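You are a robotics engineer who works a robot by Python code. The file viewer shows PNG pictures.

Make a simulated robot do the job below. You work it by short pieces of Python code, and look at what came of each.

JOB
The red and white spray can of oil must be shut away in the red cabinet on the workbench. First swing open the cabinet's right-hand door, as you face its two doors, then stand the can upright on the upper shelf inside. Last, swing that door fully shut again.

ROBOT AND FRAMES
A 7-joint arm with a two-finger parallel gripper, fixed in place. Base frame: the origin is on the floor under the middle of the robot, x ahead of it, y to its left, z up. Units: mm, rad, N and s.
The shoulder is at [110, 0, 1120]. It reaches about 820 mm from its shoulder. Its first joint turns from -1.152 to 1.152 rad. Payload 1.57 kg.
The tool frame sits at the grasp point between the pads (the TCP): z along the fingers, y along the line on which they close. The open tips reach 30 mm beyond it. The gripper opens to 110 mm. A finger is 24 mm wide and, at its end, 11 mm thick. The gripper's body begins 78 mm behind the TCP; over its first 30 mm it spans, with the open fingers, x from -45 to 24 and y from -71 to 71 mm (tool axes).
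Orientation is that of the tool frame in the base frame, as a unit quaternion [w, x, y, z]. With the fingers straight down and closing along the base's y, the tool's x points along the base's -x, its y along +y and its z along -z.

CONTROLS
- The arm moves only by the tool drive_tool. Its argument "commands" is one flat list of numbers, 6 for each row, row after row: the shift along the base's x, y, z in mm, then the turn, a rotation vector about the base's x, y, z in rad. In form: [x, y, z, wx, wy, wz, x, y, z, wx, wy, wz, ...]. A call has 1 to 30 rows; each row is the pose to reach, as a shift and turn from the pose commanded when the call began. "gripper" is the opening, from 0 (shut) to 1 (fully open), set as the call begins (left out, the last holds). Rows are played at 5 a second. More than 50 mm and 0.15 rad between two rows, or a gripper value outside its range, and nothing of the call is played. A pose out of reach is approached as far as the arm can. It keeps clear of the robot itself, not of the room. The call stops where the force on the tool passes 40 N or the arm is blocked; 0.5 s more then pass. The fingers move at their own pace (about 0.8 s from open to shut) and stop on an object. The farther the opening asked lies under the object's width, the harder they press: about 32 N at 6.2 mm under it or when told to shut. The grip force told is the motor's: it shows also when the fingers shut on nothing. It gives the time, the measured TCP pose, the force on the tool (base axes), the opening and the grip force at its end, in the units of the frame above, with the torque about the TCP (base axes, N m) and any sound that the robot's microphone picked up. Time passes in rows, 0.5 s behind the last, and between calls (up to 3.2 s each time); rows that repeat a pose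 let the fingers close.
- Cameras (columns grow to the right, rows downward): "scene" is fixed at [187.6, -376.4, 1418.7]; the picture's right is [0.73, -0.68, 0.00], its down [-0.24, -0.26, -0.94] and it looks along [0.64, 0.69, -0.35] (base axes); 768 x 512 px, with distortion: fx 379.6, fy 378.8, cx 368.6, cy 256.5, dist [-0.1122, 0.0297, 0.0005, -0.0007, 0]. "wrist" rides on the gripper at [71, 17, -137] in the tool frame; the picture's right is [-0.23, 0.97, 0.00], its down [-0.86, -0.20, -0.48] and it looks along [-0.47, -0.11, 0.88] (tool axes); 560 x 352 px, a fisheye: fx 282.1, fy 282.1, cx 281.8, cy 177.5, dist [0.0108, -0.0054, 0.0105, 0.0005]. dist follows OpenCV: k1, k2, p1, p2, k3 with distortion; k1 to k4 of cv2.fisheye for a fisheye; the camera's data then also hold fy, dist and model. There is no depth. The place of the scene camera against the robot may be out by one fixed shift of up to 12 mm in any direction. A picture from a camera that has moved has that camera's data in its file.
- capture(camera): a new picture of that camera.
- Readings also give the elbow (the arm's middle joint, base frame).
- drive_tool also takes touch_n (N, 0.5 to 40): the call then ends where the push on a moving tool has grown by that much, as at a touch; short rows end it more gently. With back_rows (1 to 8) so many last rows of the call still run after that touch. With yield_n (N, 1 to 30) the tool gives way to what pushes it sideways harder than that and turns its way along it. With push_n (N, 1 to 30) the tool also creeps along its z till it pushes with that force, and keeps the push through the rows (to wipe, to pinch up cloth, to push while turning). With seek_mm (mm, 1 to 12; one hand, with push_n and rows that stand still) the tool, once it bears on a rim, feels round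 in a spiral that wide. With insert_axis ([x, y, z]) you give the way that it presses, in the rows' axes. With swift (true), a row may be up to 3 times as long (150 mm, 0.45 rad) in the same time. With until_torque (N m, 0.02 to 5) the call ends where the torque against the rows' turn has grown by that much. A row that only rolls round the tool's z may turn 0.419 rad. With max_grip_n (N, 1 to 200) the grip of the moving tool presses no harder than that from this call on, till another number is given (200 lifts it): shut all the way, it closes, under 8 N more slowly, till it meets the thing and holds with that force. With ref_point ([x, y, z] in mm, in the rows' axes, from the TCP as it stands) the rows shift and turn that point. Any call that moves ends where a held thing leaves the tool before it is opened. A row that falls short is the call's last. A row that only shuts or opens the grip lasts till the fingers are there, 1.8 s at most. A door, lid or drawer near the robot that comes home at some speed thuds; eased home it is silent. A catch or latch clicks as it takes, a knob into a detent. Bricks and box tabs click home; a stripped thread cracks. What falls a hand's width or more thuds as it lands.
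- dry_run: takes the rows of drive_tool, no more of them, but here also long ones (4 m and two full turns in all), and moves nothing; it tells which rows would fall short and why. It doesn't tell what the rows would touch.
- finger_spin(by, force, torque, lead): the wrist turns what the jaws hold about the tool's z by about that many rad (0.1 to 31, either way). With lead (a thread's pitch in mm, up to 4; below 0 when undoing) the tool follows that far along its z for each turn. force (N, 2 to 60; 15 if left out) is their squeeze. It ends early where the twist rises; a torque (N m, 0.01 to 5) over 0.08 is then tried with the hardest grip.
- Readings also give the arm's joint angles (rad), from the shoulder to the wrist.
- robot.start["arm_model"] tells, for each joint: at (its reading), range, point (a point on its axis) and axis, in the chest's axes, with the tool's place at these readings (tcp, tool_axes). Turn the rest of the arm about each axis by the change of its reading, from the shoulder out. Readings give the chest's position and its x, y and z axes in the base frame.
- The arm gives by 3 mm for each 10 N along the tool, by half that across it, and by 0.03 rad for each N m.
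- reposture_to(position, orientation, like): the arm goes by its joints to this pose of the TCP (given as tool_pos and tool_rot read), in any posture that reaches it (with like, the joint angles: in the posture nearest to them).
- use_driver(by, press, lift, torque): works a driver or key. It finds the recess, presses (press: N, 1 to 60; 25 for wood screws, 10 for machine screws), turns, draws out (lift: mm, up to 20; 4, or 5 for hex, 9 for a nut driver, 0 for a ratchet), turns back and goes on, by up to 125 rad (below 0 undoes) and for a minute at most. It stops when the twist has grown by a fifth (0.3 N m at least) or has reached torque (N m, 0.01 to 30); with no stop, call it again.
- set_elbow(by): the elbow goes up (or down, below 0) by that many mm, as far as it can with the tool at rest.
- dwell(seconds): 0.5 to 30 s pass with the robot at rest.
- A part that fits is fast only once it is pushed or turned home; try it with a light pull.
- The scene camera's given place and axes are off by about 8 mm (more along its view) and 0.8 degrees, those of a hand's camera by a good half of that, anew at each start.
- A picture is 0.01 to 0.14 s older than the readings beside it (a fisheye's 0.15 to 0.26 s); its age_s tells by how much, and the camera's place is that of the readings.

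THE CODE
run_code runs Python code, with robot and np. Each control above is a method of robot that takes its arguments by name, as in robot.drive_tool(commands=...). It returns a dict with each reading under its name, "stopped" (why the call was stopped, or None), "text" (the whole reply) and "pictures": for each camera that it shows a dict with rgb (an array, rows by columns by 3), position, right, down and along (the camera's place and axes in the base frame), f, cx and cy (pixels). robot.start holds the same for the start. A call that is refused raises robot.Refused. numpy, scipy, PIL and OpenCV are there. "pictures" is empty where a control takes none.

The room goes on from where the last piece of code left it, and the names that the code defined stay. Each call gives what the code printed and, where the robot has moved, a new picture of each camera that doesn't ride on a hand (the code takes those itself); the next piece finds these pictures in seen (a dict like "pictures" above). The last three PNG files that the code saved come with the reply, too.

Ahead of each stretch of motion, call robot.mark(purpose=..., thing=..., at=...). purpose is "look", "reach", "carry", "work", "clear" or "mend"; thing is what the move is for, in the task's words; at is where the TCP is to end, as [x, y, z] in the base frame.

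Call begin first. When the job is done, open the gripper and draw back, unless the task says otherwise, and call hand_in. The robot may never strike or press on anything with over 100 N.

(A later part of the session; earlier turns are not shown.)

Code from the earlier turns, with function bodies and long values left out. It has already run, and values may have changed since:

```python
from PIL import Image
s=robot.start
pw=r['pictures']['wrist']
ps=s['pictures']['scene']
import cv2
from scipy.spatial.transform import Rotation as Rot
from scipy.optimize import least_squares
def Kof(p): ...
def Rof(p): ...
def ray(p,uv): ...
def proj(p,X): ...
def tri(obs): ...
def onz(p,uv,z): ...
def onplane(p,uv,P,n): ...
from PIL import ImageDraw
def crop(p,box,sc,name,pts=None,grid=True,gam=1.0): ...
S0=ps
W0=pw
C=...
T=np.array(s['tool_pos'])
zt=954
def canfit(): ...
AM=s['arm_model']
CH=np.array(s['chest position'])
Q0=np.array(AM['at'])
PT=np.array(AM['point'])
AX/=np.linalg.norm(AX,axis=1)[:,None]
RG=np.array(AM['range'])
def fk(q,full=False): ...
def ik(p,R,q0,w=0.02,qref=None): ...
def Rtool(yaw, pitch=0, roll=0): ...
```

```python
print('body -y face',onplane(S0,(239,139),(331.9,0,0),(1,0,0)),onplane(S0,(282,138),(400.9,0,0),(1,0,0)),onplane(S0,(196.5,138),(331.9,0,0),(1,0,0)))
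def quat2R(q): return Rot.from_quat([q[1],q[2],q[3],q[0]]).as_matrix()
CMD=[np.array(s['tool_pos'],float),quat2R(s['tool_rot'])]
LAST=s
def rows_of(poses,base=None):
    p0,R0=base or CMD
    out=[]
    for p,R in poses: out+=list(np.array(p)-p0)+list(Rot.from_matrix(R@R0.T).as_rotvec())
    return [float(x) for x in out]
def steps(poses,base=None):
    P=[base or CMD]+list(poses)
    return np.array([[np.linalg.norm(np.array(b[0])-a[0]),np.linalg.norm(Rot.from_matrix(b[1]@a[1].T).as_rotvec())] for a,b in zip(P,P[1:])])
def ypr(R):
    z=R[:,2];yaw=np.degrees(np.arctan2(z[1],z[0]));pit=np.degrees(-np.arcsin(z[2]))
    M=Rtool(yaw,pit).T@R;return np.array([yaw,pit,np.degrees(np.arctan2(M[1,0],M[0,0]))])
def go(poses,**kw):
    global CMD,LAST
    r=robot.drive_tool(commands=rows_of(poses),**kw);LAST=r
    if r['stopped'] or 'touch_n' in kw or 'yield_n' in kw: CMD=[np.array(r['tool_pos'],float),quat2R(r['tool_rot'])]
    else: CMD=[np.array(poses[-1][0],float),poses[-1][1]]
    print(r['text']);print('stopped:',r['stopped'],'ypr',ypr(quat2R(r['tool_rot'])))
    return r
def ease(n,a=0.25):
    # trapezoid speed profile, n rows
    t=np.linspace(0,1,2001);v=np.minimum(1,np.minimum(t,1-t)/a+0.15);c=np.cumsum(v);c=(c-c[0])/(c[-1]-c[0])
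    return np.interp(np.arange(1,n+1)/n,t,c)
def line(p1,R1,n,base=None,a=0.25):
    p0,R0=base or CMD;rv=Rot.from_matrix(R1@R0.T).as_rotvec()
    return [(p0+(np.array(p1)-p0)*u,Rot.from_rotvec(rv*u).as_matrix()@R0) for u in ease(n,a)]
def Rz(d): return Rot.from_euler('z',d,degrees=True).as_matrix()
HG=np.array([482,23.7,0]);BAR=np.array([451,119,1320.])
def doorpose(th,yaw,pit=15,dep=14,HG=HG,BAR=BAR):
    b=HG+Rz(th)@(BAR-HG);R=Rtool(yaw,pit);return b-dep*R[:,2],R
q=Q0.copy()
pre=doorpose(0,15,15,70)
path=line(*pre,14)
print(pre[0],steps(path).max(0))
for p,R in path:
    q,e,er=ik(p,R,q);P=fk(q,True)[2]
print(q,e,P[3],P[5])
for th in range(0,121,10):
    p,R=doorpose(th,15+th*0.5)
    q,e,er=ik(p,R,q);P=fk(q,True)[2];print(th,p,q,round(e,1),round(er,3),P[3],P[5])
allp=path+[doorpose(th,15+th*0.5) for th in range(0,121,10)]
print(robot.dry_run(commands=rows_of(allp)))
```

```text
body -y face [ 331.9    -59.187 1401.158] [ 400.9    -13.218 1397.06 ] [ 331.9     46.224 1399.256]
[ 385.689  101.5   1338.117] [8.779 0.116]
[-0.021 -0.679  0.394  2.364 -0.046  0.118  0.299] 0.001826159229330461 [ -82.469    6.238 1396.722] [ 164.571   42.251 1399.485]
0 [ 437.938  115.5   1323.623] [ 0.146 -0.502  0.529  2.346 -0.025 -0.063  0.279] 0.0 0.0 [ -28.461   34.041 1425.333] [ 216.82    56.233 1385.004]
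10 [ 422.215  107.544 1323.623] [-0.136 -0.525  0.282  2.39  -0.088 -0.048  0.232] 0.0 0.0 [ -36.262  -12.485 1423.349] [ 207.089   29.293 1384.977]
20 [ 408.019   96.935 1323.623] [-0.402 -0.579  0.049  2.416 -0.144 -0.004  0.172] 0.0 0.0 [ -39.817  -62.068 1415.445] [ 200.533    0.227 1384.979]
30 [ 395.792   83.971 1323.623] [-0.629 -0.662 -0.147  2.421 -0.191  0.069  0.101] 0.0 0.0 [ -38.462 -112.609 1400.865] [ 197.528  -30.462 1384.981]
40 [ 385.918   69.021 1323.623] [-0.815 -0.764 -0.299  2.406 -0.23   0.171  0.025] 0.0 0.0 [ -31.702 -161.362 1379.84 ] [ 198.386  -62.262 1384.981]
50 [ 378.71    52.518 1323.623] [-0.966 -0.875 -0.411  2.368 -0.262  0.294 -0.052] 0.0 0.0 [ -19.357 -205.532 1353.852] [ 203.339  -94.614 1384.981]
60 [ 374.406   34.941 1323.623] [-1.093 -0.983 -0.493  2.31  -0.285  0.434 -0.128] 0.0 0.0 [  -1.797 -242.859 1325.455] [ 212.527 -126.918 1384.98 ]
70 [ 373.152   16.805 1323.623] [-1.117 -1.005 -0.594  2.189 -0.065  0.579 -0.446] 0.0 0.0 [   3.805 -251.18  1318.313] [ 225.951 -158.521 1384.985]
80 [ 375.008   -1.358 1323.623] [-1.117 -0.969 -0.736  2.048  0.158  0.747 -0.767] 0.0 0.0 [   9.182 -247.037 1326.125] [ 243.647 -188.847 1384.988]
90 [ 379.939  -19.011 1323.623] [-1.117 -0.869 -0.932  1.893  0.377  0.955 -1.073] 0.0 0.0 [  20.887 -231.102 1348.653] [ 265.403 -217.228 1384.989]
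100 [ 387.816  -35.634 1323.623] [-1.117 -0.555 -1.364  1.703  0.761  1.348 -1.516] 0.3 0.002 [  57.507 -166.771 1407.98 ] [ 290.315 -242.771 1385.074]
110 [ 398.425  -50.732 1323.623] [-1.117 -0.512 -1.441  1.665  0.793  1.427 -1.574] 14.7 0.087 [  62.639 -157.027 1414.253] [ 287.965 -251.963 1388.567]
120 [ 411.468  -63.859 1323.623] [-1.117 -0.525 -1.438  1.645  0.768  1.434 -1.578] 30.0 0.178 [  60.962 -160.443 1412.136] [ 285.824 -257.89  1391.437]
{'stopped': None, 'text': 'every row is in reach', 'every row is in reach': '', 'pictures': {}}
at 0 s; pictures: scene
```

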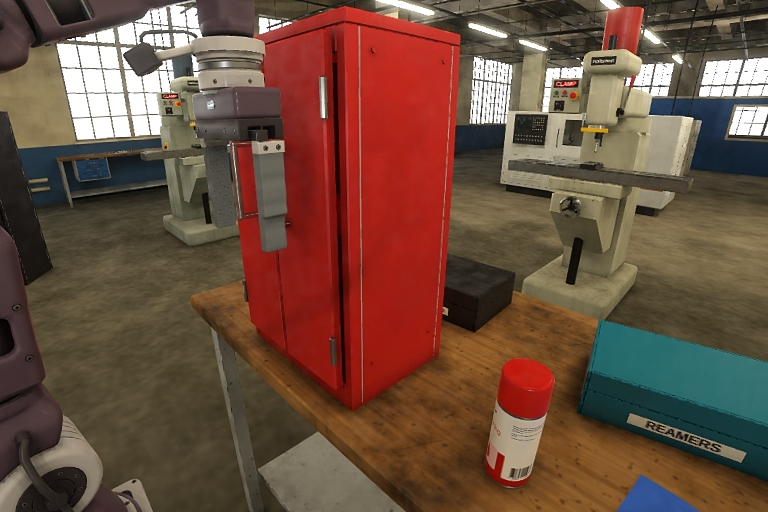

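```python
def trace(poses,q,show=1,w=0.02):
    out=[]
    for i,(p,R) in enumerate(poses):
        q,e,er=ik(p,R,q,w=w);P=fk(q,True)[2];out.append(q)
        if show and (i%show==0 or i==len(poses)-1): print(np.round(p),np.round(q,2),round(e,1),round(er,3),'el',np.round(P[3]),'wr',np.round(P[5]))
    return q
for pit,y0,y1 in [(15,0,62),(25,0,62),(30,0,65),(25,-15,60)]:
    print(pit,y0,y1)
    pre=doorpose(0,y0,pit,70)
    q=trace(line(*pre,14),Q0,0)
    q=trace([doorpose(th,y0+th*(y1-y0)/110,pit) for th in range(0,121,10)],q,2)
print('can');
for pit in (10,20):
  for yaw in (0,-15):
    q1=trace([(np.array([578,-233,1045.]),Rtool(yaw,pit))],np.array([.5,0,0,2.2,0,-.5,0]))
    q2=trace([(np.array([275,-20,1380.]),Rtool(yaw,pit))],np.array([0,-.8,0,2.2,0,.3,0]))
    q3=trace([(np.array([555,107,1380.]),Rtool(yaw,pit))],q2)
```

```text
15 0 62
[ 437.  119. 1324.] [ 0.61 -0.69  0.9   2.35 -0.38  0.    0.92] 0.0 0.0 el [ -42.  133. 1390.] wr [ 209.  119. 1385.]
[ 407.  100. 1324.] [ 0.16 -0.64  0.5   2.47 -0.48 -0.06  0.77] 0.0 0.0 el [ -68.   42. 1403.] wr [ 183.   55. 1385.]
[ 385.   72. 1324.] [-0.41 -0.7  -0.01  2.52 -0.61  0.02  0.6 ] 0.0 0.0 el [ -71.  -79. 1393.] wr [ 173.  -16. 1385.]
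[ 373.   37. 1324.] [-0.92 -0.92 -0.36  2.46 -0.64  0.28  0.37] 0.0 0.0 el [ -37. -207. 1342.] wr [ 183.  -90. 1385.]
[ 373.    0. 1324.] [-1.12 -1.07 -0.54  2.25 -0.31  0.56 -0.18] 0.0 0.0 el [  -3. -262. 1300.] wr [ 212. -162. 1385.]
[ 386.  -35. 1324.] [-1.12 -0.91 -0.9   1.9   0.28  0.91 -0.98] 0.0 0.0 el [  16. -240. 1338.] wr [ 259. -225. 1385.]
[ 410.  -63. 1324.] [-1.12 -0.53 -1.44  1.66  0.77  1.38 -1.55] 17.2 0.101 el [  60. -162. 1411.] wr [ 286. -258. 1388.]
25 0 62
[ 438.  119. 1326.] [ 0.32 -0.5   0.77  2.2  -0.55  0.34  1.01] 0.0 0.0 el [ -22.   64. 1423.] wr [ 224.  119. 1426.]
[ 408.  100. 1326.] [-0.13 -0.55  0.36  2.29 -0.46  0.31  0.72] 0.0 0.0 el [ -45.  -11. 1419.] wr [ 197.   58. 1426.]
[ 385.   72. 1326.] [-0.58 -0.66 -0.04  2.31 -0.41  0.39  0.43] 0.0 0.0 el [ -46. -103. 1401.] wr [ 187.  -10. 1426.]
[ 373.   37. 1326.] [-0.93 -0.84 -0.32  2.26 -0.4   0.56  0.18] 0.0 0.0 el [ -22. -192. 1363.] wr [ 195.  -82. 1426.]
[ 374.    1. 1326.] [-1.12 -0.95 -0.52  2.09 -0.26  0.78 -0.2 ] 0.0 0.0 el [   7. -241. 1333.] wr [ 222. -151. 1426.]
[ 387.  -34. 1326.] [-1.12 -0.81 -0.87  1.79  0.19  1.05 -0.87] 0.0 0.0 el [  27. -217. 1364.] wr [ 267. -213. 1426.]
[ 410.  -63. 1326.] [-1.12 -0.44 -1.43  1.56  0.69  1.45 -1.48] 15.9 0.095 el [  73. -136. 1426.] wr [ 294. -245. 1426.]
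30 0 65
[ 439.  119. 1327.] [ 0.14 -0.41  0.68  2.11 -0.59  0.52  1.01] 0.0 0.0 el [  -3.   32. 1436.] wr [ 234.  119. 1446.]
[ 408.  100. 1327.] [-0.25 -0.5   0.29  2.19 -0.42  0.48  0.66] 0.0 0.0 el [ -28.  -28. 1426.] wr [ 208.   58. 1446.]
[ 386.   72. 1327.] [-0.64 -0.63 -0.07  2.21 -0.33  0.54  0.34] 0.0 0.0 el [ -31. -107. 1407.] wr [ 198.  -10. 1446.]
[ 374.   37. 1327.] [-0.96 -0.79 -0.34  2.15 -0.31  0.7   0.08] 0.0 0.0 el [ -10. -186. 1374.] wr [ 207.  -82. 1446.]
[ 375.    1. 1327.] [-1.12 -0.88 -0.56  1.98 -0.17  0.9  -0.3 ] 0.0 0.0 el [  16. -225. 1352.] wr [ 235. -150. 1446.]
[ 387.  -34. 1327.] [-1.12 -0.69 -0.96  1.68  0.26  1.2  -0.96] 0.0 0.0 el [  41. -191. 1389.] wr [ 282. -210. 1446.]
[ 411.  -62. 1327.] [-1.12 -0.39 -1.42  1.51  0.65  1.51 -1.48] 20.9 0.124 el [  79. -122. 1432.] wr [ 298. -235. 1444.]
25 -15 60
[ 439.  122. 1326.] [ 0.13 -0.32  0.88  2.14 -1.03  0.83  1.66] 0.0 0.0 el [  24.   32. 1444.] wr [ 231.  178. 1426.]
[ 408.  103. 1326.] [-0.13 -0.51  0.5   2.3  -0.92  0.53  1.35] 0.0 0.0 el [ -34.   -5. 1425.] wr [ 193.  108. 1426.]
[ 385.   74. 1326.] [-0.51 -0.65  0.11  2.37 -0.79  0.45  0.97] 0.0 0.0 el [ -50.  -85. 1404.] wr [ 175.   28. 1426.]
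[ 373.   39. 1326.] [-0.92 -0.84 -0.23  2.34 -0.7   0.57  0.6 ] 0.0 0.0 el [ -26. -189. 1364.] wr [ 179.  -55. 1426.]
[ 373.    2. 1326.] [-1.12 -0.98 -0.45  2.18 -0.45  0.74  0.07] 0.0 0.0 el [   3. -244. 1327.] wr [ 207. -135. 1426.]
[ 386.  -34. 1326.] [-1.12 -0.86 -0.79  1.85  0.08  0.98 -0.72] 0.0 0.0 el [  20. -227. 1353.] wr [ 257. -205. 1426.]
[ 410.  -62. 1326.] [-1.12 -0.44 -1.43  1.56  0.69  1.45 -1.47] 14.6 0.087 el [  73. -136. 1426.] wr [ 294. -245. 1426.]
can
[ 578. -233. 1045.] [ 0.8   0.82  0.17  2.28 -0.67 -1.28 -0.07] 0.0 0.0 el [ 297. -186. 1330.] wr [ 345. -233. 1086.]
[ 275.  -20. 1380.] [ 0.05 -1.08  0.1   2.26  0.04  0.56  0.05] 0.0 0.0 el [-174.   18. 1302.] wr [  42.  -20. 1421.]
[ 555.  107. 1380.] [ 1.12 -0.45  1.24  1.95 -0.07 -0.03  0.5 ] 2.1 0.01 el [  72.  135. 1426.] wr [ 320.  104. 1423.]
[ 578. -233. 1045.] [ 0.57  0.8   0.14  2.35 -0.19 -1.38 -0.1 ] 0.0 0.0 el [ 331. -138. 1333.] wr [ 353. -173. 1086.]
[ 275.  -20. 1380.] [ 0.37 -1.09  0.27  2.25  0.04  0.57  0.2 ] 0.0 0.0 el [-155.  110. 1297.] wr [  50.   40. 1421.]
[ 555.  107. 1380.] [ 1.12 -0.39  1.34  2.   -1.53  0.36  2.01] 0.2 0.002 el [  80.  121. 1433.] wr [ 329.  167. 1422.]
[ 578. -233. 1045.] [ 0.78  0.71  0.17  2.26 -0.67 -1.01  0.03] 0.0 0.0 el [ 282. -165. 1358.] wr [ 355. -233. 1126.]
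[ 275.  -20. 1380.] [ 0.04 -0.99  0.1   2.1   0.02  0.8   0.07] 0.0 0.0 el [-156.   12. 1328.] wr [  52.  -20. 1461.]
[ 555.  107. 1380.] [ 0.09 -0.11  0.52  1.93 -1.24  0.4   1.42] 0.1 0.001 el [  96.   15. 1456.] wr [ 332.  107. 1461.]
[ 578. -233. 1045.] [ 0.55  0.68  0.13  2.31 -0.18 -1.05 -0.05] 0.0 0.0 el [ 309. -119. 1364.] wr [ 363. -175. 1126.]
[ 275.  -20. 1380.] [ 0.33 -0.99  0.26  2.1  -0.    0.8   0.23] 0.0 0.0 el [-142.   92. 1325.] wr [  60.   38. 1461.]
[ 555.  107. 1380.] [ 1.12 -0.23  1.54  1.81 -1.05  0.61  1.47] 0.4 0.002 el [ 100.   80. 1447.] wr [ 339.  164. 1461.]
at 0 s; pictures: none, as the robot has not moved
```

```python
pre=doorpose(0,0,20,70)
robot.mark(purpose='reach',thing="cabinet's right-hand door handle",at=[float(x) for x in doorpose(0,0,20,14)[0]])
path=line(*pre,12);print(steps(path).max(0))
r=go(path,gripper=0.45)
W1=robot.capture(camera='wrist')['pictures']['wrist']
S1=robot.capture(camera='scene')['pictures']['scene']
crop(W1,(0,0,560,352),3,'a.png')
crop(S1,(140,60,380,320),5,'b.png')
```

```text
[12.011  0.124]
clock: 2.8
tool_pos: [386.9, 118.8, 1344.3]
tool_rot: [0.574, 0.001, 0.819, 0.001]
force: [0.3, 0.0, 0.8]
ft_torque: [-0.03, -0.03, -0.03]
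width: 50.0
grasp_force: 0.1
joint angles: [0.195, -0.682, 0.698, 2.262, -0.501, 0.393, 1.0]
elbow: [-79.4, 54.4, 1393.7]
joints allow a turn about the tool's z of: [3.491, -4.712]
chest position: [109.5, -0.0, 1119.2]
chest axes: [[1.0, 0.0, 0.0], [0.0, 1.0, 0.0], [0.0, 0.0, 1.0]]
stopped: None ypr [ 0.03 19.95  0.17]
at 3 s; pictures: scene, a.png, b.png
```

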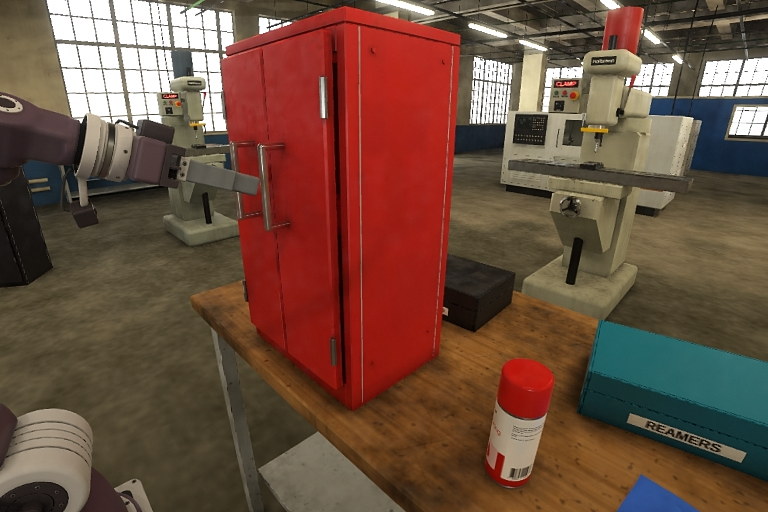

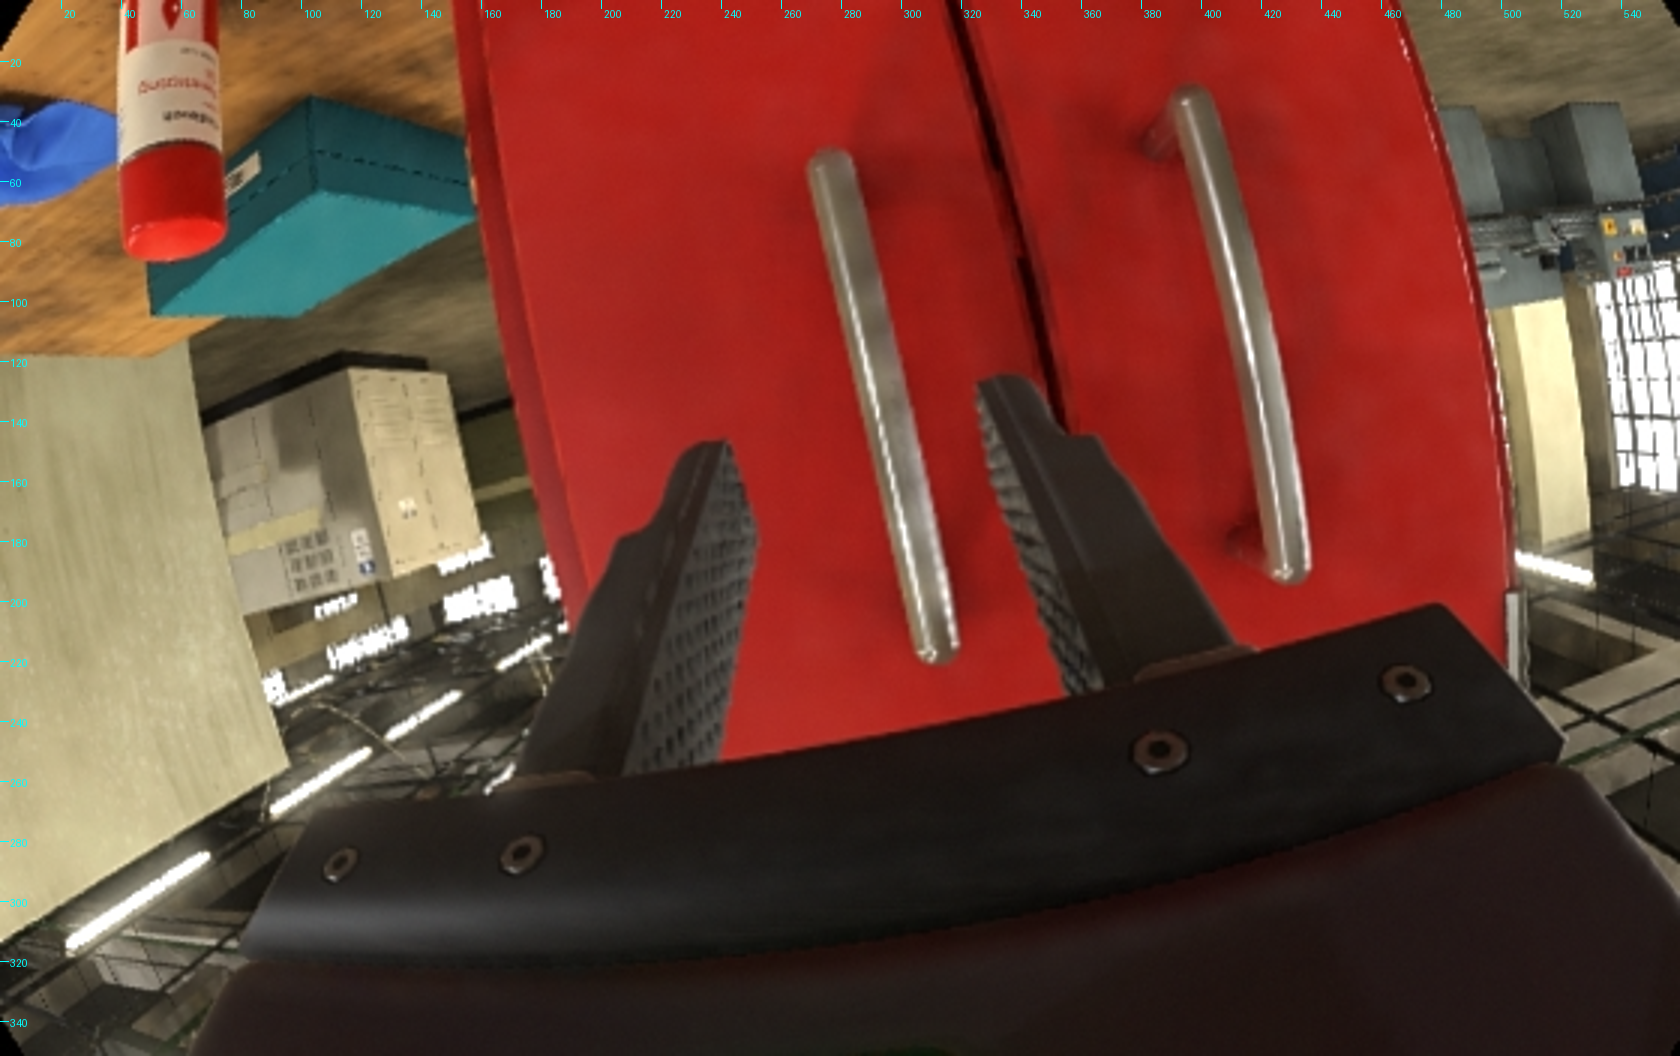

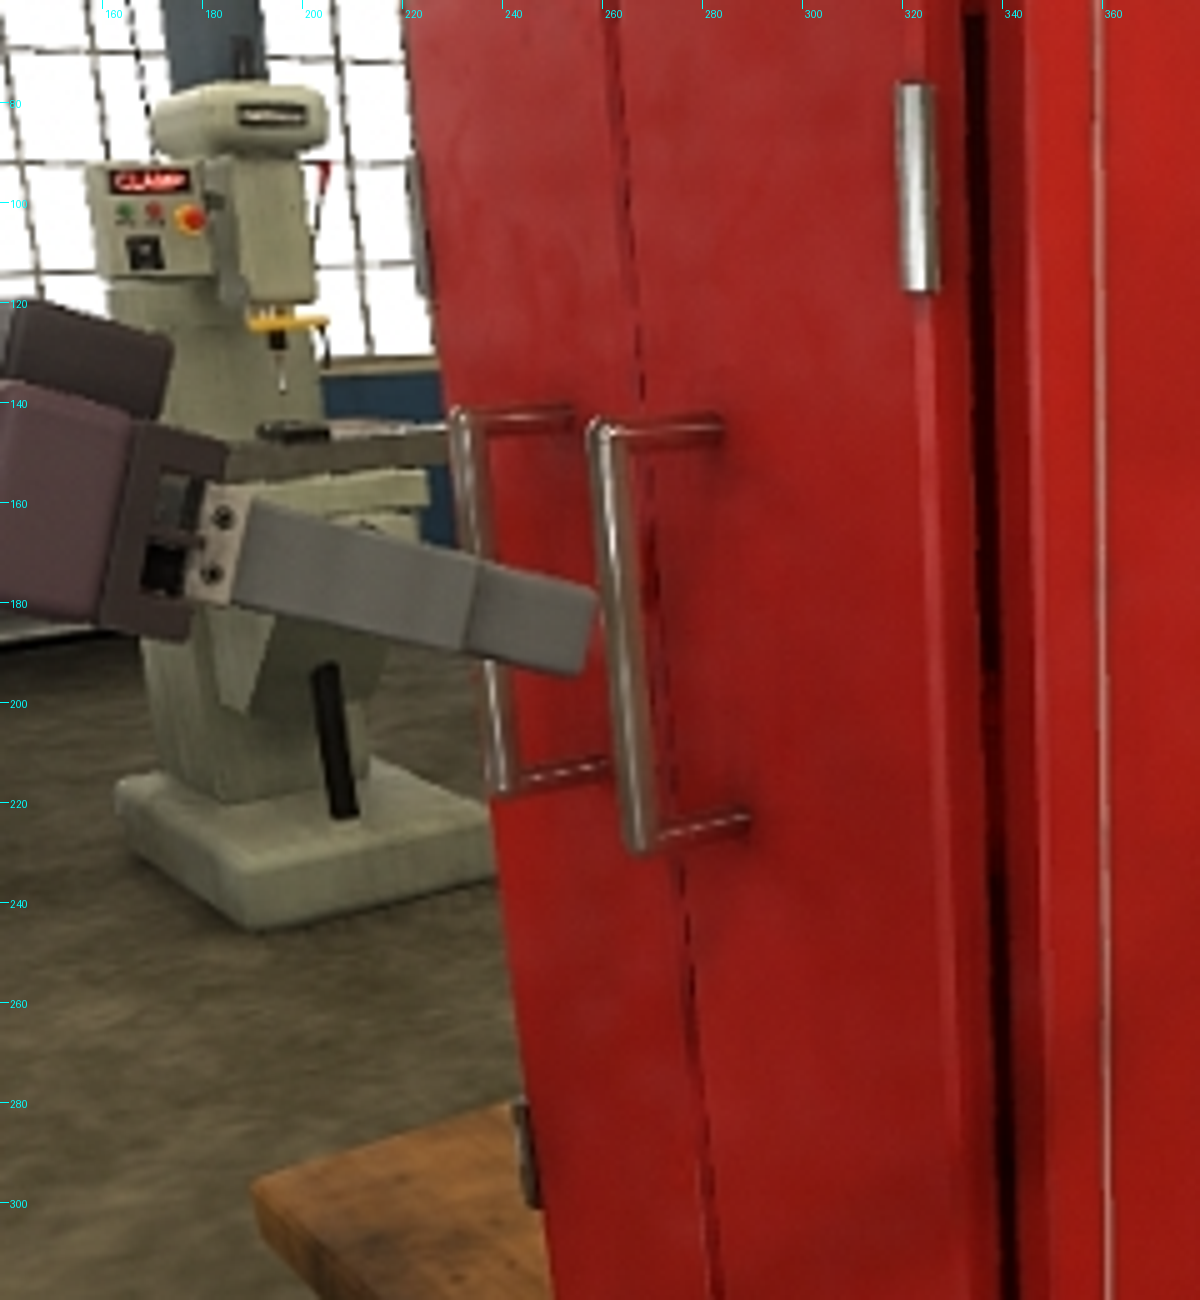

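```python
def tag(p,r): p=dict(p);p['tp']=np.array(r['tool_pos'],float);p['tR']=quat2R(r['tool_rot']);return p
W0=tag(W0,s);W1=tag(W1,r);S0=tag(S0,s);S1=tag(S1,r)
def adj(p,x):
    p=dict(p);R=Rof(p)
    if p['model']=='fisheye':
        dR=Rot.from_rotvec(x[9:12]).as_matrix();p['position']=np.array(p['position'])+R.T@x[6:9];R=dR@R
    else:
        dR=Rot.from_rotvec(x[3:6]).as_matrix();p['position']=np.array(p['position'])+x[0:3];R=dR@R
    p['right'],p['down'],p['along']=R;return p
OBS={k:[(S0,a),(W0,b)] for k,(a,b) in C.items()}
OBS['handle']+=[(W1,(396.5,34.5))]
OBS.update(Rt=[(S1,(260,146)),(W1,(311.5,213.5))],Rb=[(S1,(267.7,226.5)),(W1,(276.3,56.5))],Lt=[(S1,(231.8,144)),(W1,(428.8,187))],
 Lpb=[(S1,(260,212.5)),(W1,(385,47))],Lpt=[(S1,(253,142.5)),(W1,(412.5,180))],ream=[(S1,(577,412)),(W1,(102.5,31.5))],cantop=[(S1,(527,374)),(W1,(58,78))])
del OBS['tab'],OBS['Lh_top'],OBS['Lh_bot']
TOOLOBS=[(W0,(12,-55,29),(196.5,156.5)),(W0,(-12,-55,29),(209.5,187)),(W0,(12,55,29),(373,117)),(W0,(-12,55,29),(375.5,149)),
 (W1,(12,-25,29),(241,146)),(W1,(12,25,29),(325,127.5)),(W1,(-12,-25,29),(252,176)),
 (S1,(-12,-35,29.5),(259.3,178)),(S1,(12,-35,29.5),(255.5,194.5)),(S0,(-12,-65,29.5),(286.3,246.5)),(S0,(12,-65,29.5),(265.5,251.3)),(S0,(12,55,29.5),(216,227.5))]
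def BA():
    names=list(OBS);X0=np.array([tri(OBS[k])[0] for k in names])
    def res(v):
        x=v[:12];X=v[12:].reshape(-1,3);r=[x[0:3]/7,x[3:6]/0.01,x[6:9]/3,x[9:12]/0.006]
        for k,Xk in zip(names,X):
            for p,uv in OBS[k]: r.append((proj(adj(p,x),Xk)-uv)/0.7)
        for p,t,uv in TOOLOBS: r.append((proj(adj(p,x),p['tp']+p['tR']@np.array(t))-uv)/1.3)
        ix={k:i for i,k in enumerate(names)}
        for k in ('k1','k2','k3','ream'): r.append([(X[ix[k],2]-X[ix['cab_corner'],2])/1.5])
        for a,b in (('Rt','Rb'),('Lt','handle'),('hinge_top','hinge_bot')): r.append((X[ix[a],:2]-X[ix[b],:2])/0.7)
        r.append([(X[ix['Rt'],2]-X[ix['Lt'],2])/0.7,(X[ix['Rb'],2]-X[ix['handle'],2])/0.7])
        return np.concatenate(r)
    o=least_squares(res,np.r_[np.zeros(12),X0.ravel()],x_scale=np.r_[[5]*3,[.01]*3,[5]*3,[.01]*3,[5]*X0.size])
    x=o.x[:12];X=dict(zip(names,o.x[12:].reshape(-1,3)))
    print('cam',x,'rms',np.sqrt(np.mean(o.fun**2)))
    for k in names: print(k,X[k],[np.round(proj(adj(p,x),X[k])-uv,1) for p,uv in OBS[k]])
    print([np.round(proj(adj(p,x),p['tp']+p['tR']@np.array(t))-uv,1) for p,t,uv in TOOLOBS])
    return x,X
XC,XP=BA()
Sa=adj(S1,XC)
for n,uv in dict(uh_t=(322.5,76),uh_b=(323.5,118)).items(): print(n,onplane(Sa,uv,XP['hinge_top'],(1,0,0)))
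print('R posts',[onplane(Sa,uv,XP['Rt'],(0,1,0)) for uv in [(283.5,145),(289,223)]])
```

```text
cam [-1.942 -3.113 -2.109 -0.008  0.006 -0.001 -1.803 -0.561  6.393 -0.001  0.008 -0.006] rms 0.7213244440586388
cab_corner [495.918  -0.637 966.423] [array([-0.2,  0.3]), array([0.1, 0.3])]
Rdoor_br [ 478.006   19.454 1008.809] [array([-0.5,  0.3]), array([-0. ,  0.6])]
Ldoor_bl [ 474.142  304.447 1013.453] [array([ 0.4, -0.2]), array([ 0.1, -0.4])]
hinge_top [ 475.558   18.293 1107.771] [array([-0.3,  0.2]), array([0. , 0.4])]
hinge_bot [ 475.586   18.298 1057.033] [array([-0.2,  0.1]), array([-0.1,  0.2])]
k1 [452.725 127.204 966.174] [array([-0.3, -0. ]), array([-0.1,  0.3])]
k2 [458.792 222.455 966.262] [array([ 0. , -0.1]), array([-0.1, -0.1])]
k3 [480.132 251.362 966.104] [array([-0.1, -0.3]), array([-0.2, -0. ])]
handle [ 440.856  216.007 1264.443] [array([-0. ,  0.2]), array([1.3, 0. ]), array([-0.3, -0.4])]
Rt [ 442.224  124.211 1382.756] [array([ 0.1, -0.2]), array([-0. , -0.4])]
Rb [ 442.462  124.259 1264.44 ] [array([-0.4,  0.2]), array([-0.1,  0.1])]
Lt [ 440.596  216.577 1382.46 ] [array([ 0.2, -0.1]), array([-0.4,  0.2])]
Lpb [ 478.622  217.661 1263.863] [array([-0. ,  0.1]), array([0. , 0.1])]
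Lpt [ 476.957  216.985 1382.939] [array([-0.1, -0.2]), array([-0.1, -0.1])]
ream [ 760.614 -265.671  966.89 ] [array([ 0.3, -0.5]), array([-0.4, -1. ])]
cantop [ 578.17  -236.637 1127.87 ] [array([ 0.2, -0.4]), array([-0.4, -0.5])]
[array([ 1.3, -1.5]), array([ 1. , -0.5]), array([-3.6, -1.2]), array([-1.9,  2.2]), array([ 2.8, -0.6]), array([-1.2, -0. ]), array([2.5, 2.6]), array([ 1.4, -1.1]), array([1.1, 0.2]), array([-0. ,  0.4]), array([-0.7,  1.1]), array([1.1, 0.7])]
uh_t [ 475.558   16.462 1467.232]
uh_b [ 475.558   17.168 1418.545]
R posts [array([ 479.834,  124.211, 1381.626]), array([ 480.097,  124.211, 1263.048])]
at 3 s; pictures: none, as the robot has not moved
```

```python
crop(W1,(140,0,380,270),5,'a.png',gam=0.75)
crop(W1,(360,0,540,250),5,'b.png',gam=0.75)
crop(S1,(210,0,370,130),8,'c.png',gam=0.8)
```

```text
at 3 s; pictures: a.png, b.png, c.png
```

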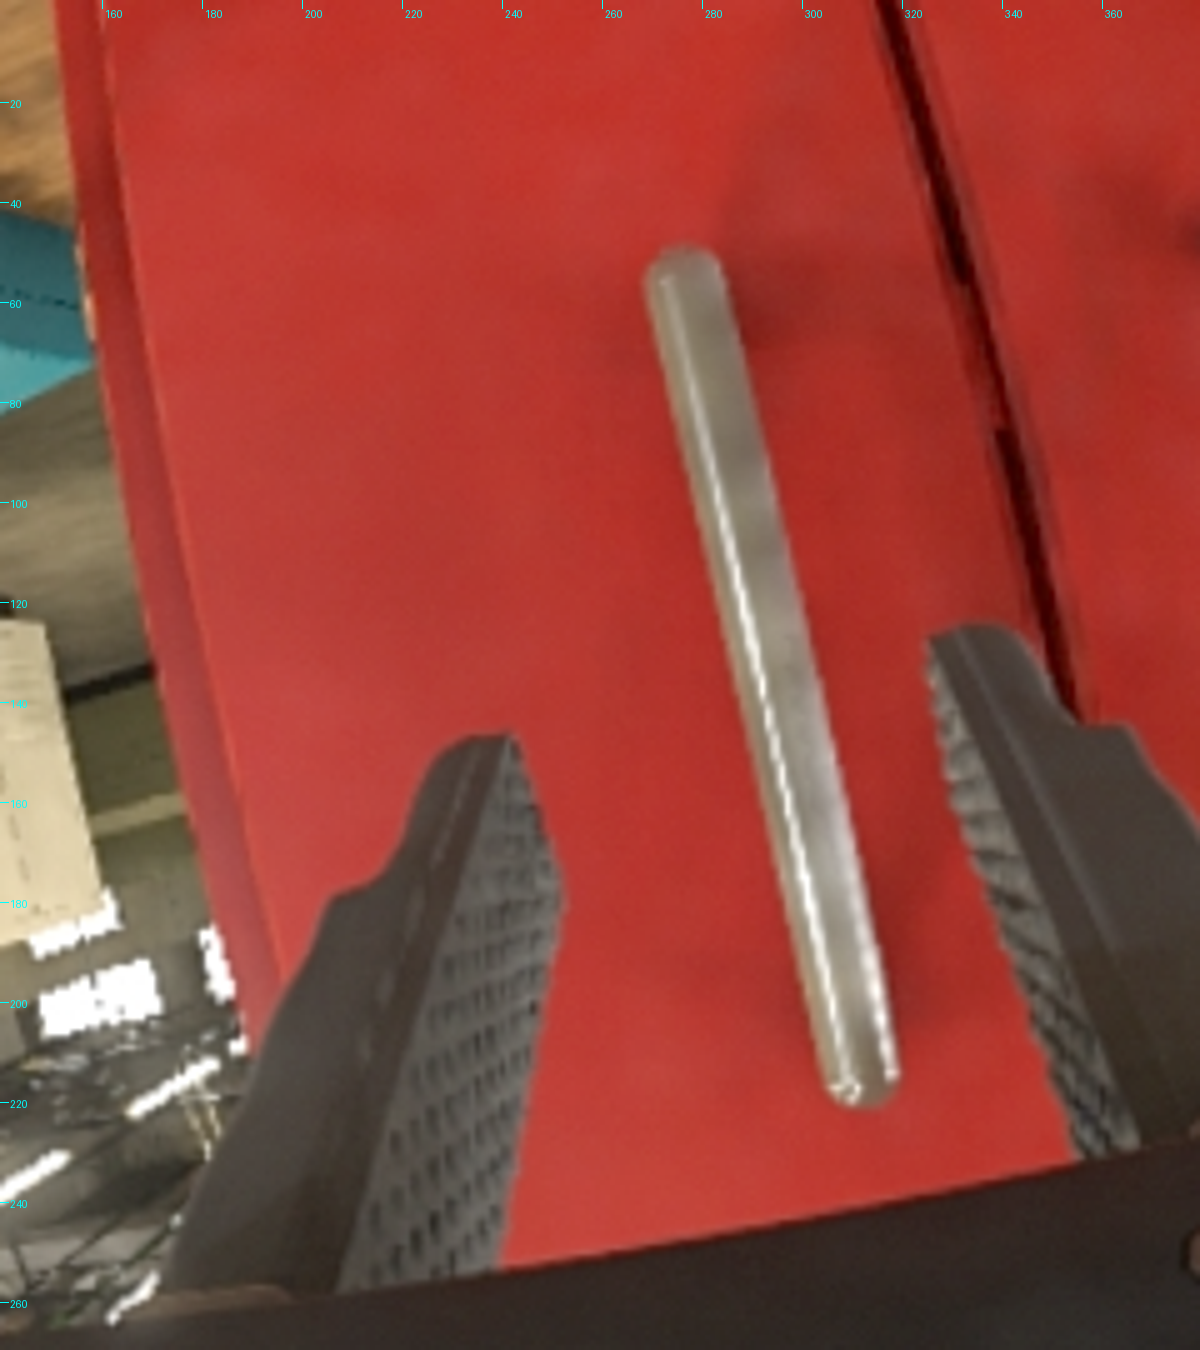

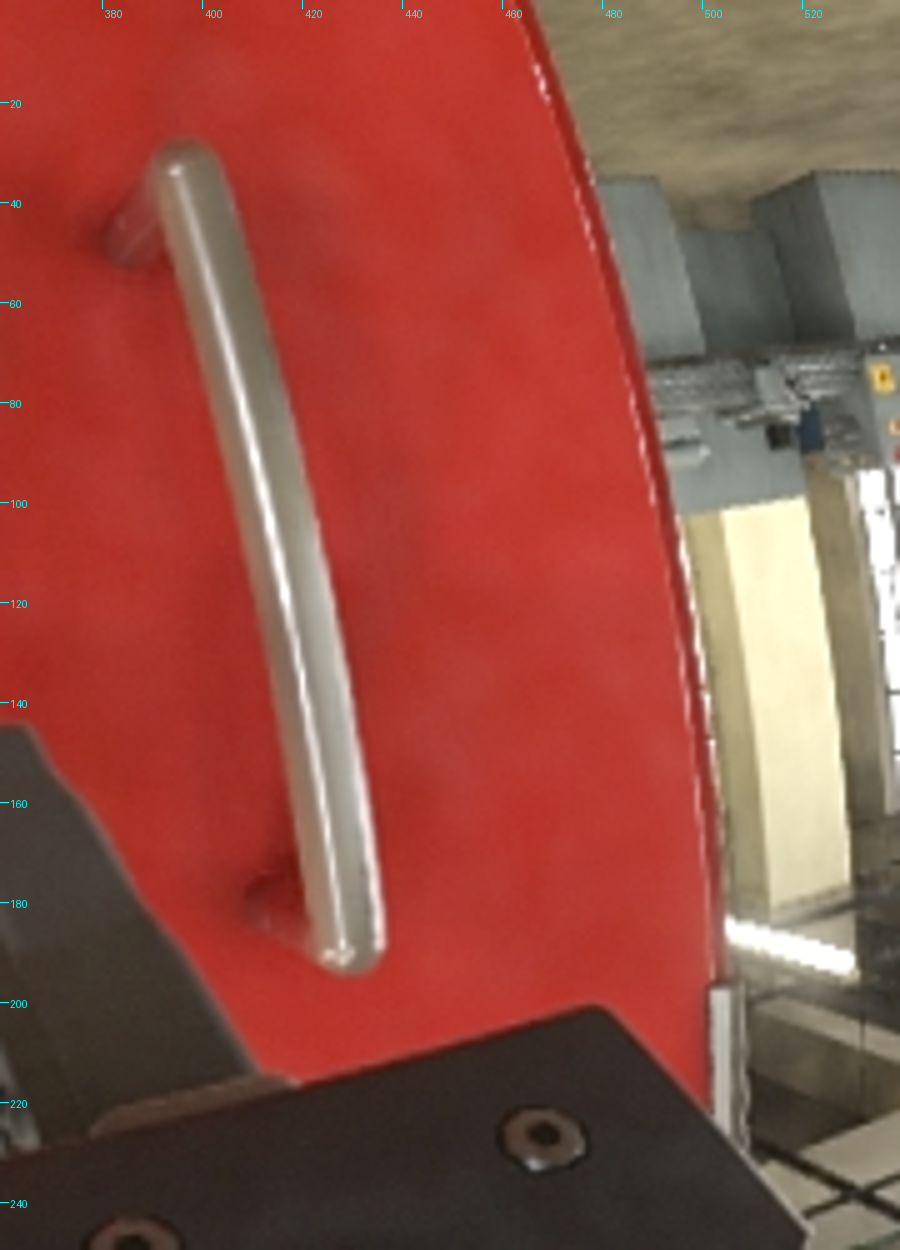

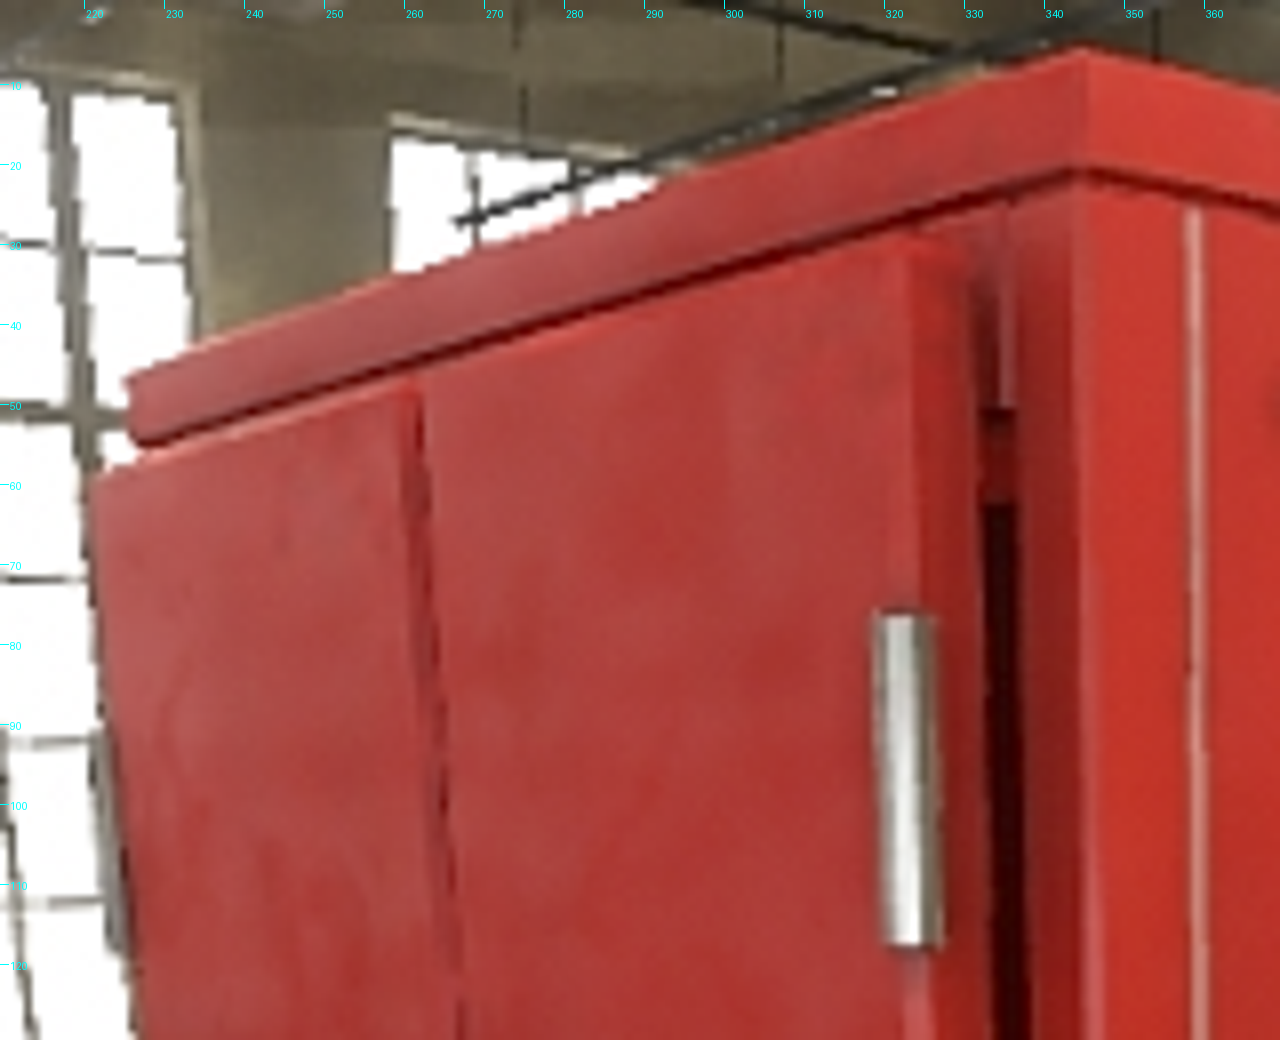

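```python
PN=dict(cx=480,cy=171,psi=0,hw=151,uh=-2,vh=152,z1=1052,z2=1103,z3=1417,z4=1467,so=36,vb=46,zb=1262,zt=1382,ub=19,bw=171,ztab=960,ud=250,zd0=1003,zd1=1518,ztop=1543)
def L(P,u,v,z=0): return np.array([P['cx'],P['cy'],0])+Rz(P['psi'])@np.array([u,v,z])
PTS=[(lambda P:L(P,P['ub'],-P['bw'],P['ztab']),[(S0,(352.3,410)),(W0,(297.5,149.5))],0.8),
(lambda P:L(P,P['ud'],-P['bw'],P['ztab']),[(S0,(438.5,355.5))],1.5),
(lambda P:L(P,P['ub']-2,-P['bw']-2,P['ztop']),[(S0,(345,5.5))],1),
(lambda P:L(P,P['ub']-2,P['bw']+2,P['ztop']),[(S1,(224.8,46.5))],1),
(lambda P:L(P,P['ud']+2,-P['bw']-2,P['ztop']),[(S1,(460,34.5))],1),
(lambda P:L(P,0,-P['hw'],P['zd0']),[(S0,(335.5,388.5)),(W0,(307.5,147))],0.8),
(lambda P:L(P,0,P['hw'],P['zd0']),[(S0,(250.5,321.5)),(W0,(457,117))],0.8),
(lambda P:L(P,0,-P['hw'],P['zd1']),[(S0,(323,28.5))],0.8),
(lambda P:L(P,0,P['hw'],P['zd1']),[(S1,(220.8,59))],0.8),
(lambda P:L(P,0,0,P['zd1']),[(S1,(261,47))],0.8),
(lambda P:L(P,0,0,P['zd0']),[(S1,(286.3,352))],1),
(lambda P:L(P,P['uh'],-P['vh'],P['z2']),[(S0,(332,337.3)),(W0,(312.5,173))],0.6),
(lambda P:L(P,P['uh'],-P['vh'],P['z1']),[(S0,(333.3,364.3)),(W0,(309.7,159))],0.6),
(lambda P:L(P,P['uh'],-P['vh'],P['z4']),[(S0,(322.3,76))],0.6),
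(lambda P:L(P,P['uh'],-P['vh'],P['z3']),[(S0,(323.5,117.5))],0.6),
(lambda P:L(P,P['uh'],P['vh'],P['z2']),[(S0,(244.2,280)),(W0,(490.5,134.5))],0.9),
(lambda P:L(P,P['uh'],P['vh'],P['z1']),[(S0,(247.3,300.5)),(W0,(474,125))],0.9),
(lambda P:L(P,P['uh'],P['vh'],P['z4']),[(S1,(222.7,91.5))],0.9),
(lambda P:L(P,P['uh'],P['vh'],P['z3']),[(S1,(225,118)),(W1,(504.5,196.5))],0.9),
(lambda P:L(P,-P['so'],-P['vb'],P['zt']),OBS['Rt'],0.6),(lambda P:L(P,-P['so'],-P['vb'],P['zb']),OBS['Rb'],0.6),
(lambda P:L(P,-P['so'],P['vb'],P['zt']),OBS['Lt'],0.6),(lambda P:L(P,-P['so'],P['vb'],P['zb']),OBS['handle'],0.8),
(lambda P:L(P,0,P['vb'],P['zb']),OBS['Lpb'],1.2),(lambda P:L(P,0,P['vb'],P['zt']),OBS['Lpt'],1.2),
(lambda P:L(P,0,-P['vb'],P['zt']),[(S1,(283,145))],1),(lambda P:L(P,0,-P['vb'],P['zb']),[(S1,(288,223))],1)]
VL=[(lambda P:L(P,0,-P['hw']),[(W1,u) for u in [(160,3),(170,80),(181,130),(195,192)]]+[(W0,(326,236))],1),
(lambda P:L(P,P['ub'],-P['bw']),[(W1,u) for u in [(151,3),(160.5,80),(170,130),(188.5,205)]]+[(W0,(308.5,238))],1),
(lambda P:L(P,0,0),[(W1,u) for u in [(318.5,2),(331.5,48),(342,92),(353,138)]],1),
(lambda P:L(P,0,P['hw']),[(W1,u) for u in [(464,3),(480.5,50),(491,100),(500,160)]]+[(W0,(540,170))],1.2)]
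FREE={k:OBS[k] for k in ('k1','k2','k3','ream','cantop')}
EXTRA=[]
def fit(toolw=2.0):
    keys=list(PN);names=list(FREE);X0=np.array([tri(FREE[k])[0] for k in names])
    def res(v):
        x=v[:12];P=dict(zip(keys,v[12:12+len(keys)]));X=v[12+len(keys):].reshape(-1,3)
        r=[x[0:3]/7,x[3:6]/0.009,x[6:9]/3,x[9:12]/0.005];cache={}
        def A(p):
            if id(p) not in cache: cache[id(p)]=adj(p,x)
            return cache[id(p)]
        for f,ob,sg in PTS:
            for p,uv in ob: r.append((proj(A(p),f(P))-uv)/sg)
        for f,ob,sg in VL:
            for p,uv in ob:
                a=A(p);d=ray(a,uv);w=(f(P)-a['position'])[:2];w/=np.linalg.norm(w)
                r.append([(d[0]*w[1]-d[1]*w[0])*p['f']/sg])
        for k,Xk in zip(names,X):
            for p,uv in FREE[k]: r.append((proj(A(p),Xk)-uv)/0.8)
            if k in('k1','k2','k3','ream'): r.append([(Xk[2]-P['ztab'])/0.5])
        for p,t,uv in TOOLOBS: r.append((proj(A(p),p['tp']+p['tR']@np.array(t))-uv)/(toolw if p['model']=='fisheye' else 1.0))
        for e in EXTRA: r.append(e(P))
        return np.concatenate(r)
    v0=np.r_[np.zeros(12),list(PN.values()),X0.ravel()]
    o=least_squares(res,v0,x_scale=np.r_[[5]*3,[.01]*3,[5]*3,[.01]*3,[3]*(len(v0)-12)],loss='soft_l1',f_scale=2)
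    sd=np.sqrt(np.diag(np.linalg.inv(o.jac.T@o.jac)))
    P=dict(zip(keys,o.x[12:12+len(keys)]));print('cam',o.x[:12],'rms',np.sqrt(np.mean(o.fun**2)))
    print({k:(round(P[k],1),round(sd[12+i],1)) for i,k in enumerate(keys)})
    X=dict(zip(names,o.x[12+len(keys):].reshape(-1,3)));print(X)
    print('bar',L(P,-P['so'],-P['vb']),'hinge',L(P,P['uh'],-P['vh']))
    return o.x[:12],P,X
XC,PC,XF=fit(2.0)
_=fit(10)
```

```text
cam [ -9.077 -13.266   4.712  -0.001   0.001  -0.001  -2.489   0.499   3.872  -0.005   0.004  -0.006] rms 0.7314325558805563
{'cx': (np.float64(481.7), np.float64(1.0)), 'cy': (np.float64(171.9), np.float64(0.8)), 'psi': (np.float64(0.2), np.float64(0.2)), 'hw': (np.float64(151.1), np.float64(0.9)), 'uh': (np.float64(-1.9), np.float64(0.7)), 'vh': (np.float64(152.2), np.float64(0.8)), 'z1': (np.float64(1047.7), np.float64(2.0)), 'z2': (np.float64(1097.8), np.float64(1.7)), 'z3': (np.float64(1423.2), np.float64(1.0)), 'z4': (np.float64(1471.9), np.float64(1.3)), 'so': (np.float64(38.8), np.float64(0.7)), 'vb': (np.float64(47.5), np.float64(0.4)), 'zb': (np.float64(1262.9), np.float64(0.6)), 'zt': (np.float64(1383.7), np.float64(0.6)), 'ub': (np.float64(20.1), np.float64(1.0)), 'bw': (np.float64(171.7), np.float64(1.0)), 'ztab': (np.float64(950.4), np.float64(2.9)), 'ud': (np.float64(255.2), np.float64(3.2)), 'zd0': (np.float64(994.4), np.float64(2.4)), 'zd1': (np.float64(1526.6), np.float64(1.5)), 'ztop': (np.float64(1551.7), np.float64(1.7))}
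{'k1': array([456.57 , 132.971, 950.417]), 'k2': array([462.926, 231.746, 950.407]), 'k3': array([485.009, 261.567, 950.383]), 'ream': array([ 777.271, -276.961,  950.553]), 'cantop': array([ 584.823, -245.36 , 1121.946])}
bar [443.111 124.326   0.   ] hinge [480.439  19.693   0.   ]
cam [-10.21  -14.606   5.248  -0.     -0.     -0.001  -3.191   0.803   2.792  -0.006   0.006  -0.006] rms 0.6347227745262145
{'cx': (np.float64(481.6), np.float64(1.1)), 'cy': (np.float64(171.2), np.float64(1.6)), 'psi': (np.float64(0.1), np.float64(0.2)), 'hw': (np.float64(151.6), np.float64(0.9)), 'uh': (np.float64(-1.8), np.float64(0.7)), 'vh': (np.float64(152.6), np.float64(0.8)), 'z1': (np.float64(1047.2), np.float64(2.1)), 'z2': (np.float64(1097.5), np.float64(1.8)), 'z3': (np.float64(1423.4), np.float64(1.1)), 'z4': (np.float64(1472.2), np.float64(1.3)), 'so': (np.float64(38.8), np.float64(0.7)), 'vb': (np.float64(47.7), np.float64(0.4)), 'zb': (np.float64(1262.5), np.float64(0.7)), 'zt': (np.float64(1383.8), np.float64(0.8)), 'ub': (np.float64(20.0), np.float64(1.0)), 'bw': (np.float64(172.2), np.float64(1.1)), 'ztab': (np.float64(949.9), np.float64(3.0)), 'ud': (np.float64(255.3), np.float64(3.3)), 'zd0': (np.float64(993.7), np.float64(2.5)), 'zd1': (np.float64(1526.9), np.float64(1.6)), 'ztop': (np.float64(1552.0), np.float64(1.9))}
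{'k1': array([456.23 , 131.991, 949.933]), 'k2': array([462.661, 230.939, 949.921]), 'k3': array([484.798, 260.784, 949.898]), 'ream': array([ 776.669, -278.977,  950.075]), 'cantop': array([ 584.101, -247.062, 1121.632])}
bar [442.936 123.434   0.   ] hinge [480.16   18.584   0.   ]
at 3 s; pictures: none, as the robot has not moved
```

```python
Wa=adj(W1,XC);Sa=adj(S1,XC)
print('shelf edge through gap',[onplane(Wa,u,(x,0,0),(1,0,0)) for u in [(333,56.5),(340,85.5)] for x in (505,520)])
HG=np.array([480.3,19.3,0]);BAR=np.array([443,124,1323.])
def dp(th,yaw,dep=10,pit=20): return doorpose(th,yaw,pit,dep,HG,BAR)
g=dp(0,0)
robot.mark(purpose='reach',thing="cabinet's right-hand door handle",at=[float(x) for x in g[0]])
r=go(line(*g,5))
r=go([g],gripper=0.0)
W2=tag(robot.capture(camera='wrist')['pictures']['wrist'],r)
S2=tag(robot.capture(camera='scene')['pictures']['scene'],r)
crop(W2,(0,0,560,352),2,'a.png')
crop(S2,(200,120,340,250),7,'b.png')
```

```text
shelf edge through gap [array([ 505.   ,  175.138, 1256.651]), array([ 520.   ,  177.538, 1252.844]), array([ 505.   ,  174.86 , 1286.007]), array([ 520.   ,  177.244, 1283.843])]
clock: 4.1
tool_pos: [434.3, 125.4, 1327.0]
tool_rot: [0.572, 0.002, 0.82, 0.0]
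force: [0.7, -0.5, -0.6]
ft_torque: [-0.02, 0.0, -0.02]
width: 50.0
grasp_force: 0.0
joint angles: [0.452, -0.6, 0.843, 2.272, -0.548, 0.199, 1.052]
elbow: [-40.1, 92.9, 1410.2]
joints allow a turn about the tool's z of: [3.491, -4.712]
chest position: [109.5, -0.0, 1119.2]
chest axes: [[1.0, 0.0, 0.0], [0.0, 1.0, 0.0], [0.0, 0.0, 1.0]]
stopped: None ypr [-0.14  20.204  0.14 ]
clock: 5.5
tool_pos: [433.6, 123.0, 1327.4]
tool_rot: [0.573, 0.003, 0.82, -0.002]
force: [-0.8, -5.5, 0.7]
mean force: [0.1, -2.69, 0.58]
ft_torque: [-0.11, 0.05, -0.05]
width: 11.1
grasp_force: 32.0
joint angles: [0.45, -0.6, 0.838, 2.274, -0.55, 0.201, 1.051]
elbow: [-36.8, 93.9, 1411.3]
joints allow a turn about the tool's z of: [3.491, -4.712]
chest position: [109.5, -0.2, 1119.2]
chest axes: [[1.0, 0.0, 0.0], [0.0, 1.0, 0.0002], [0.0, -0.0002, 1.0]]
stopped: None ypr [-0.41 20.11  0.01]
at 6 s; pictures: scene, a.png, b.png
```

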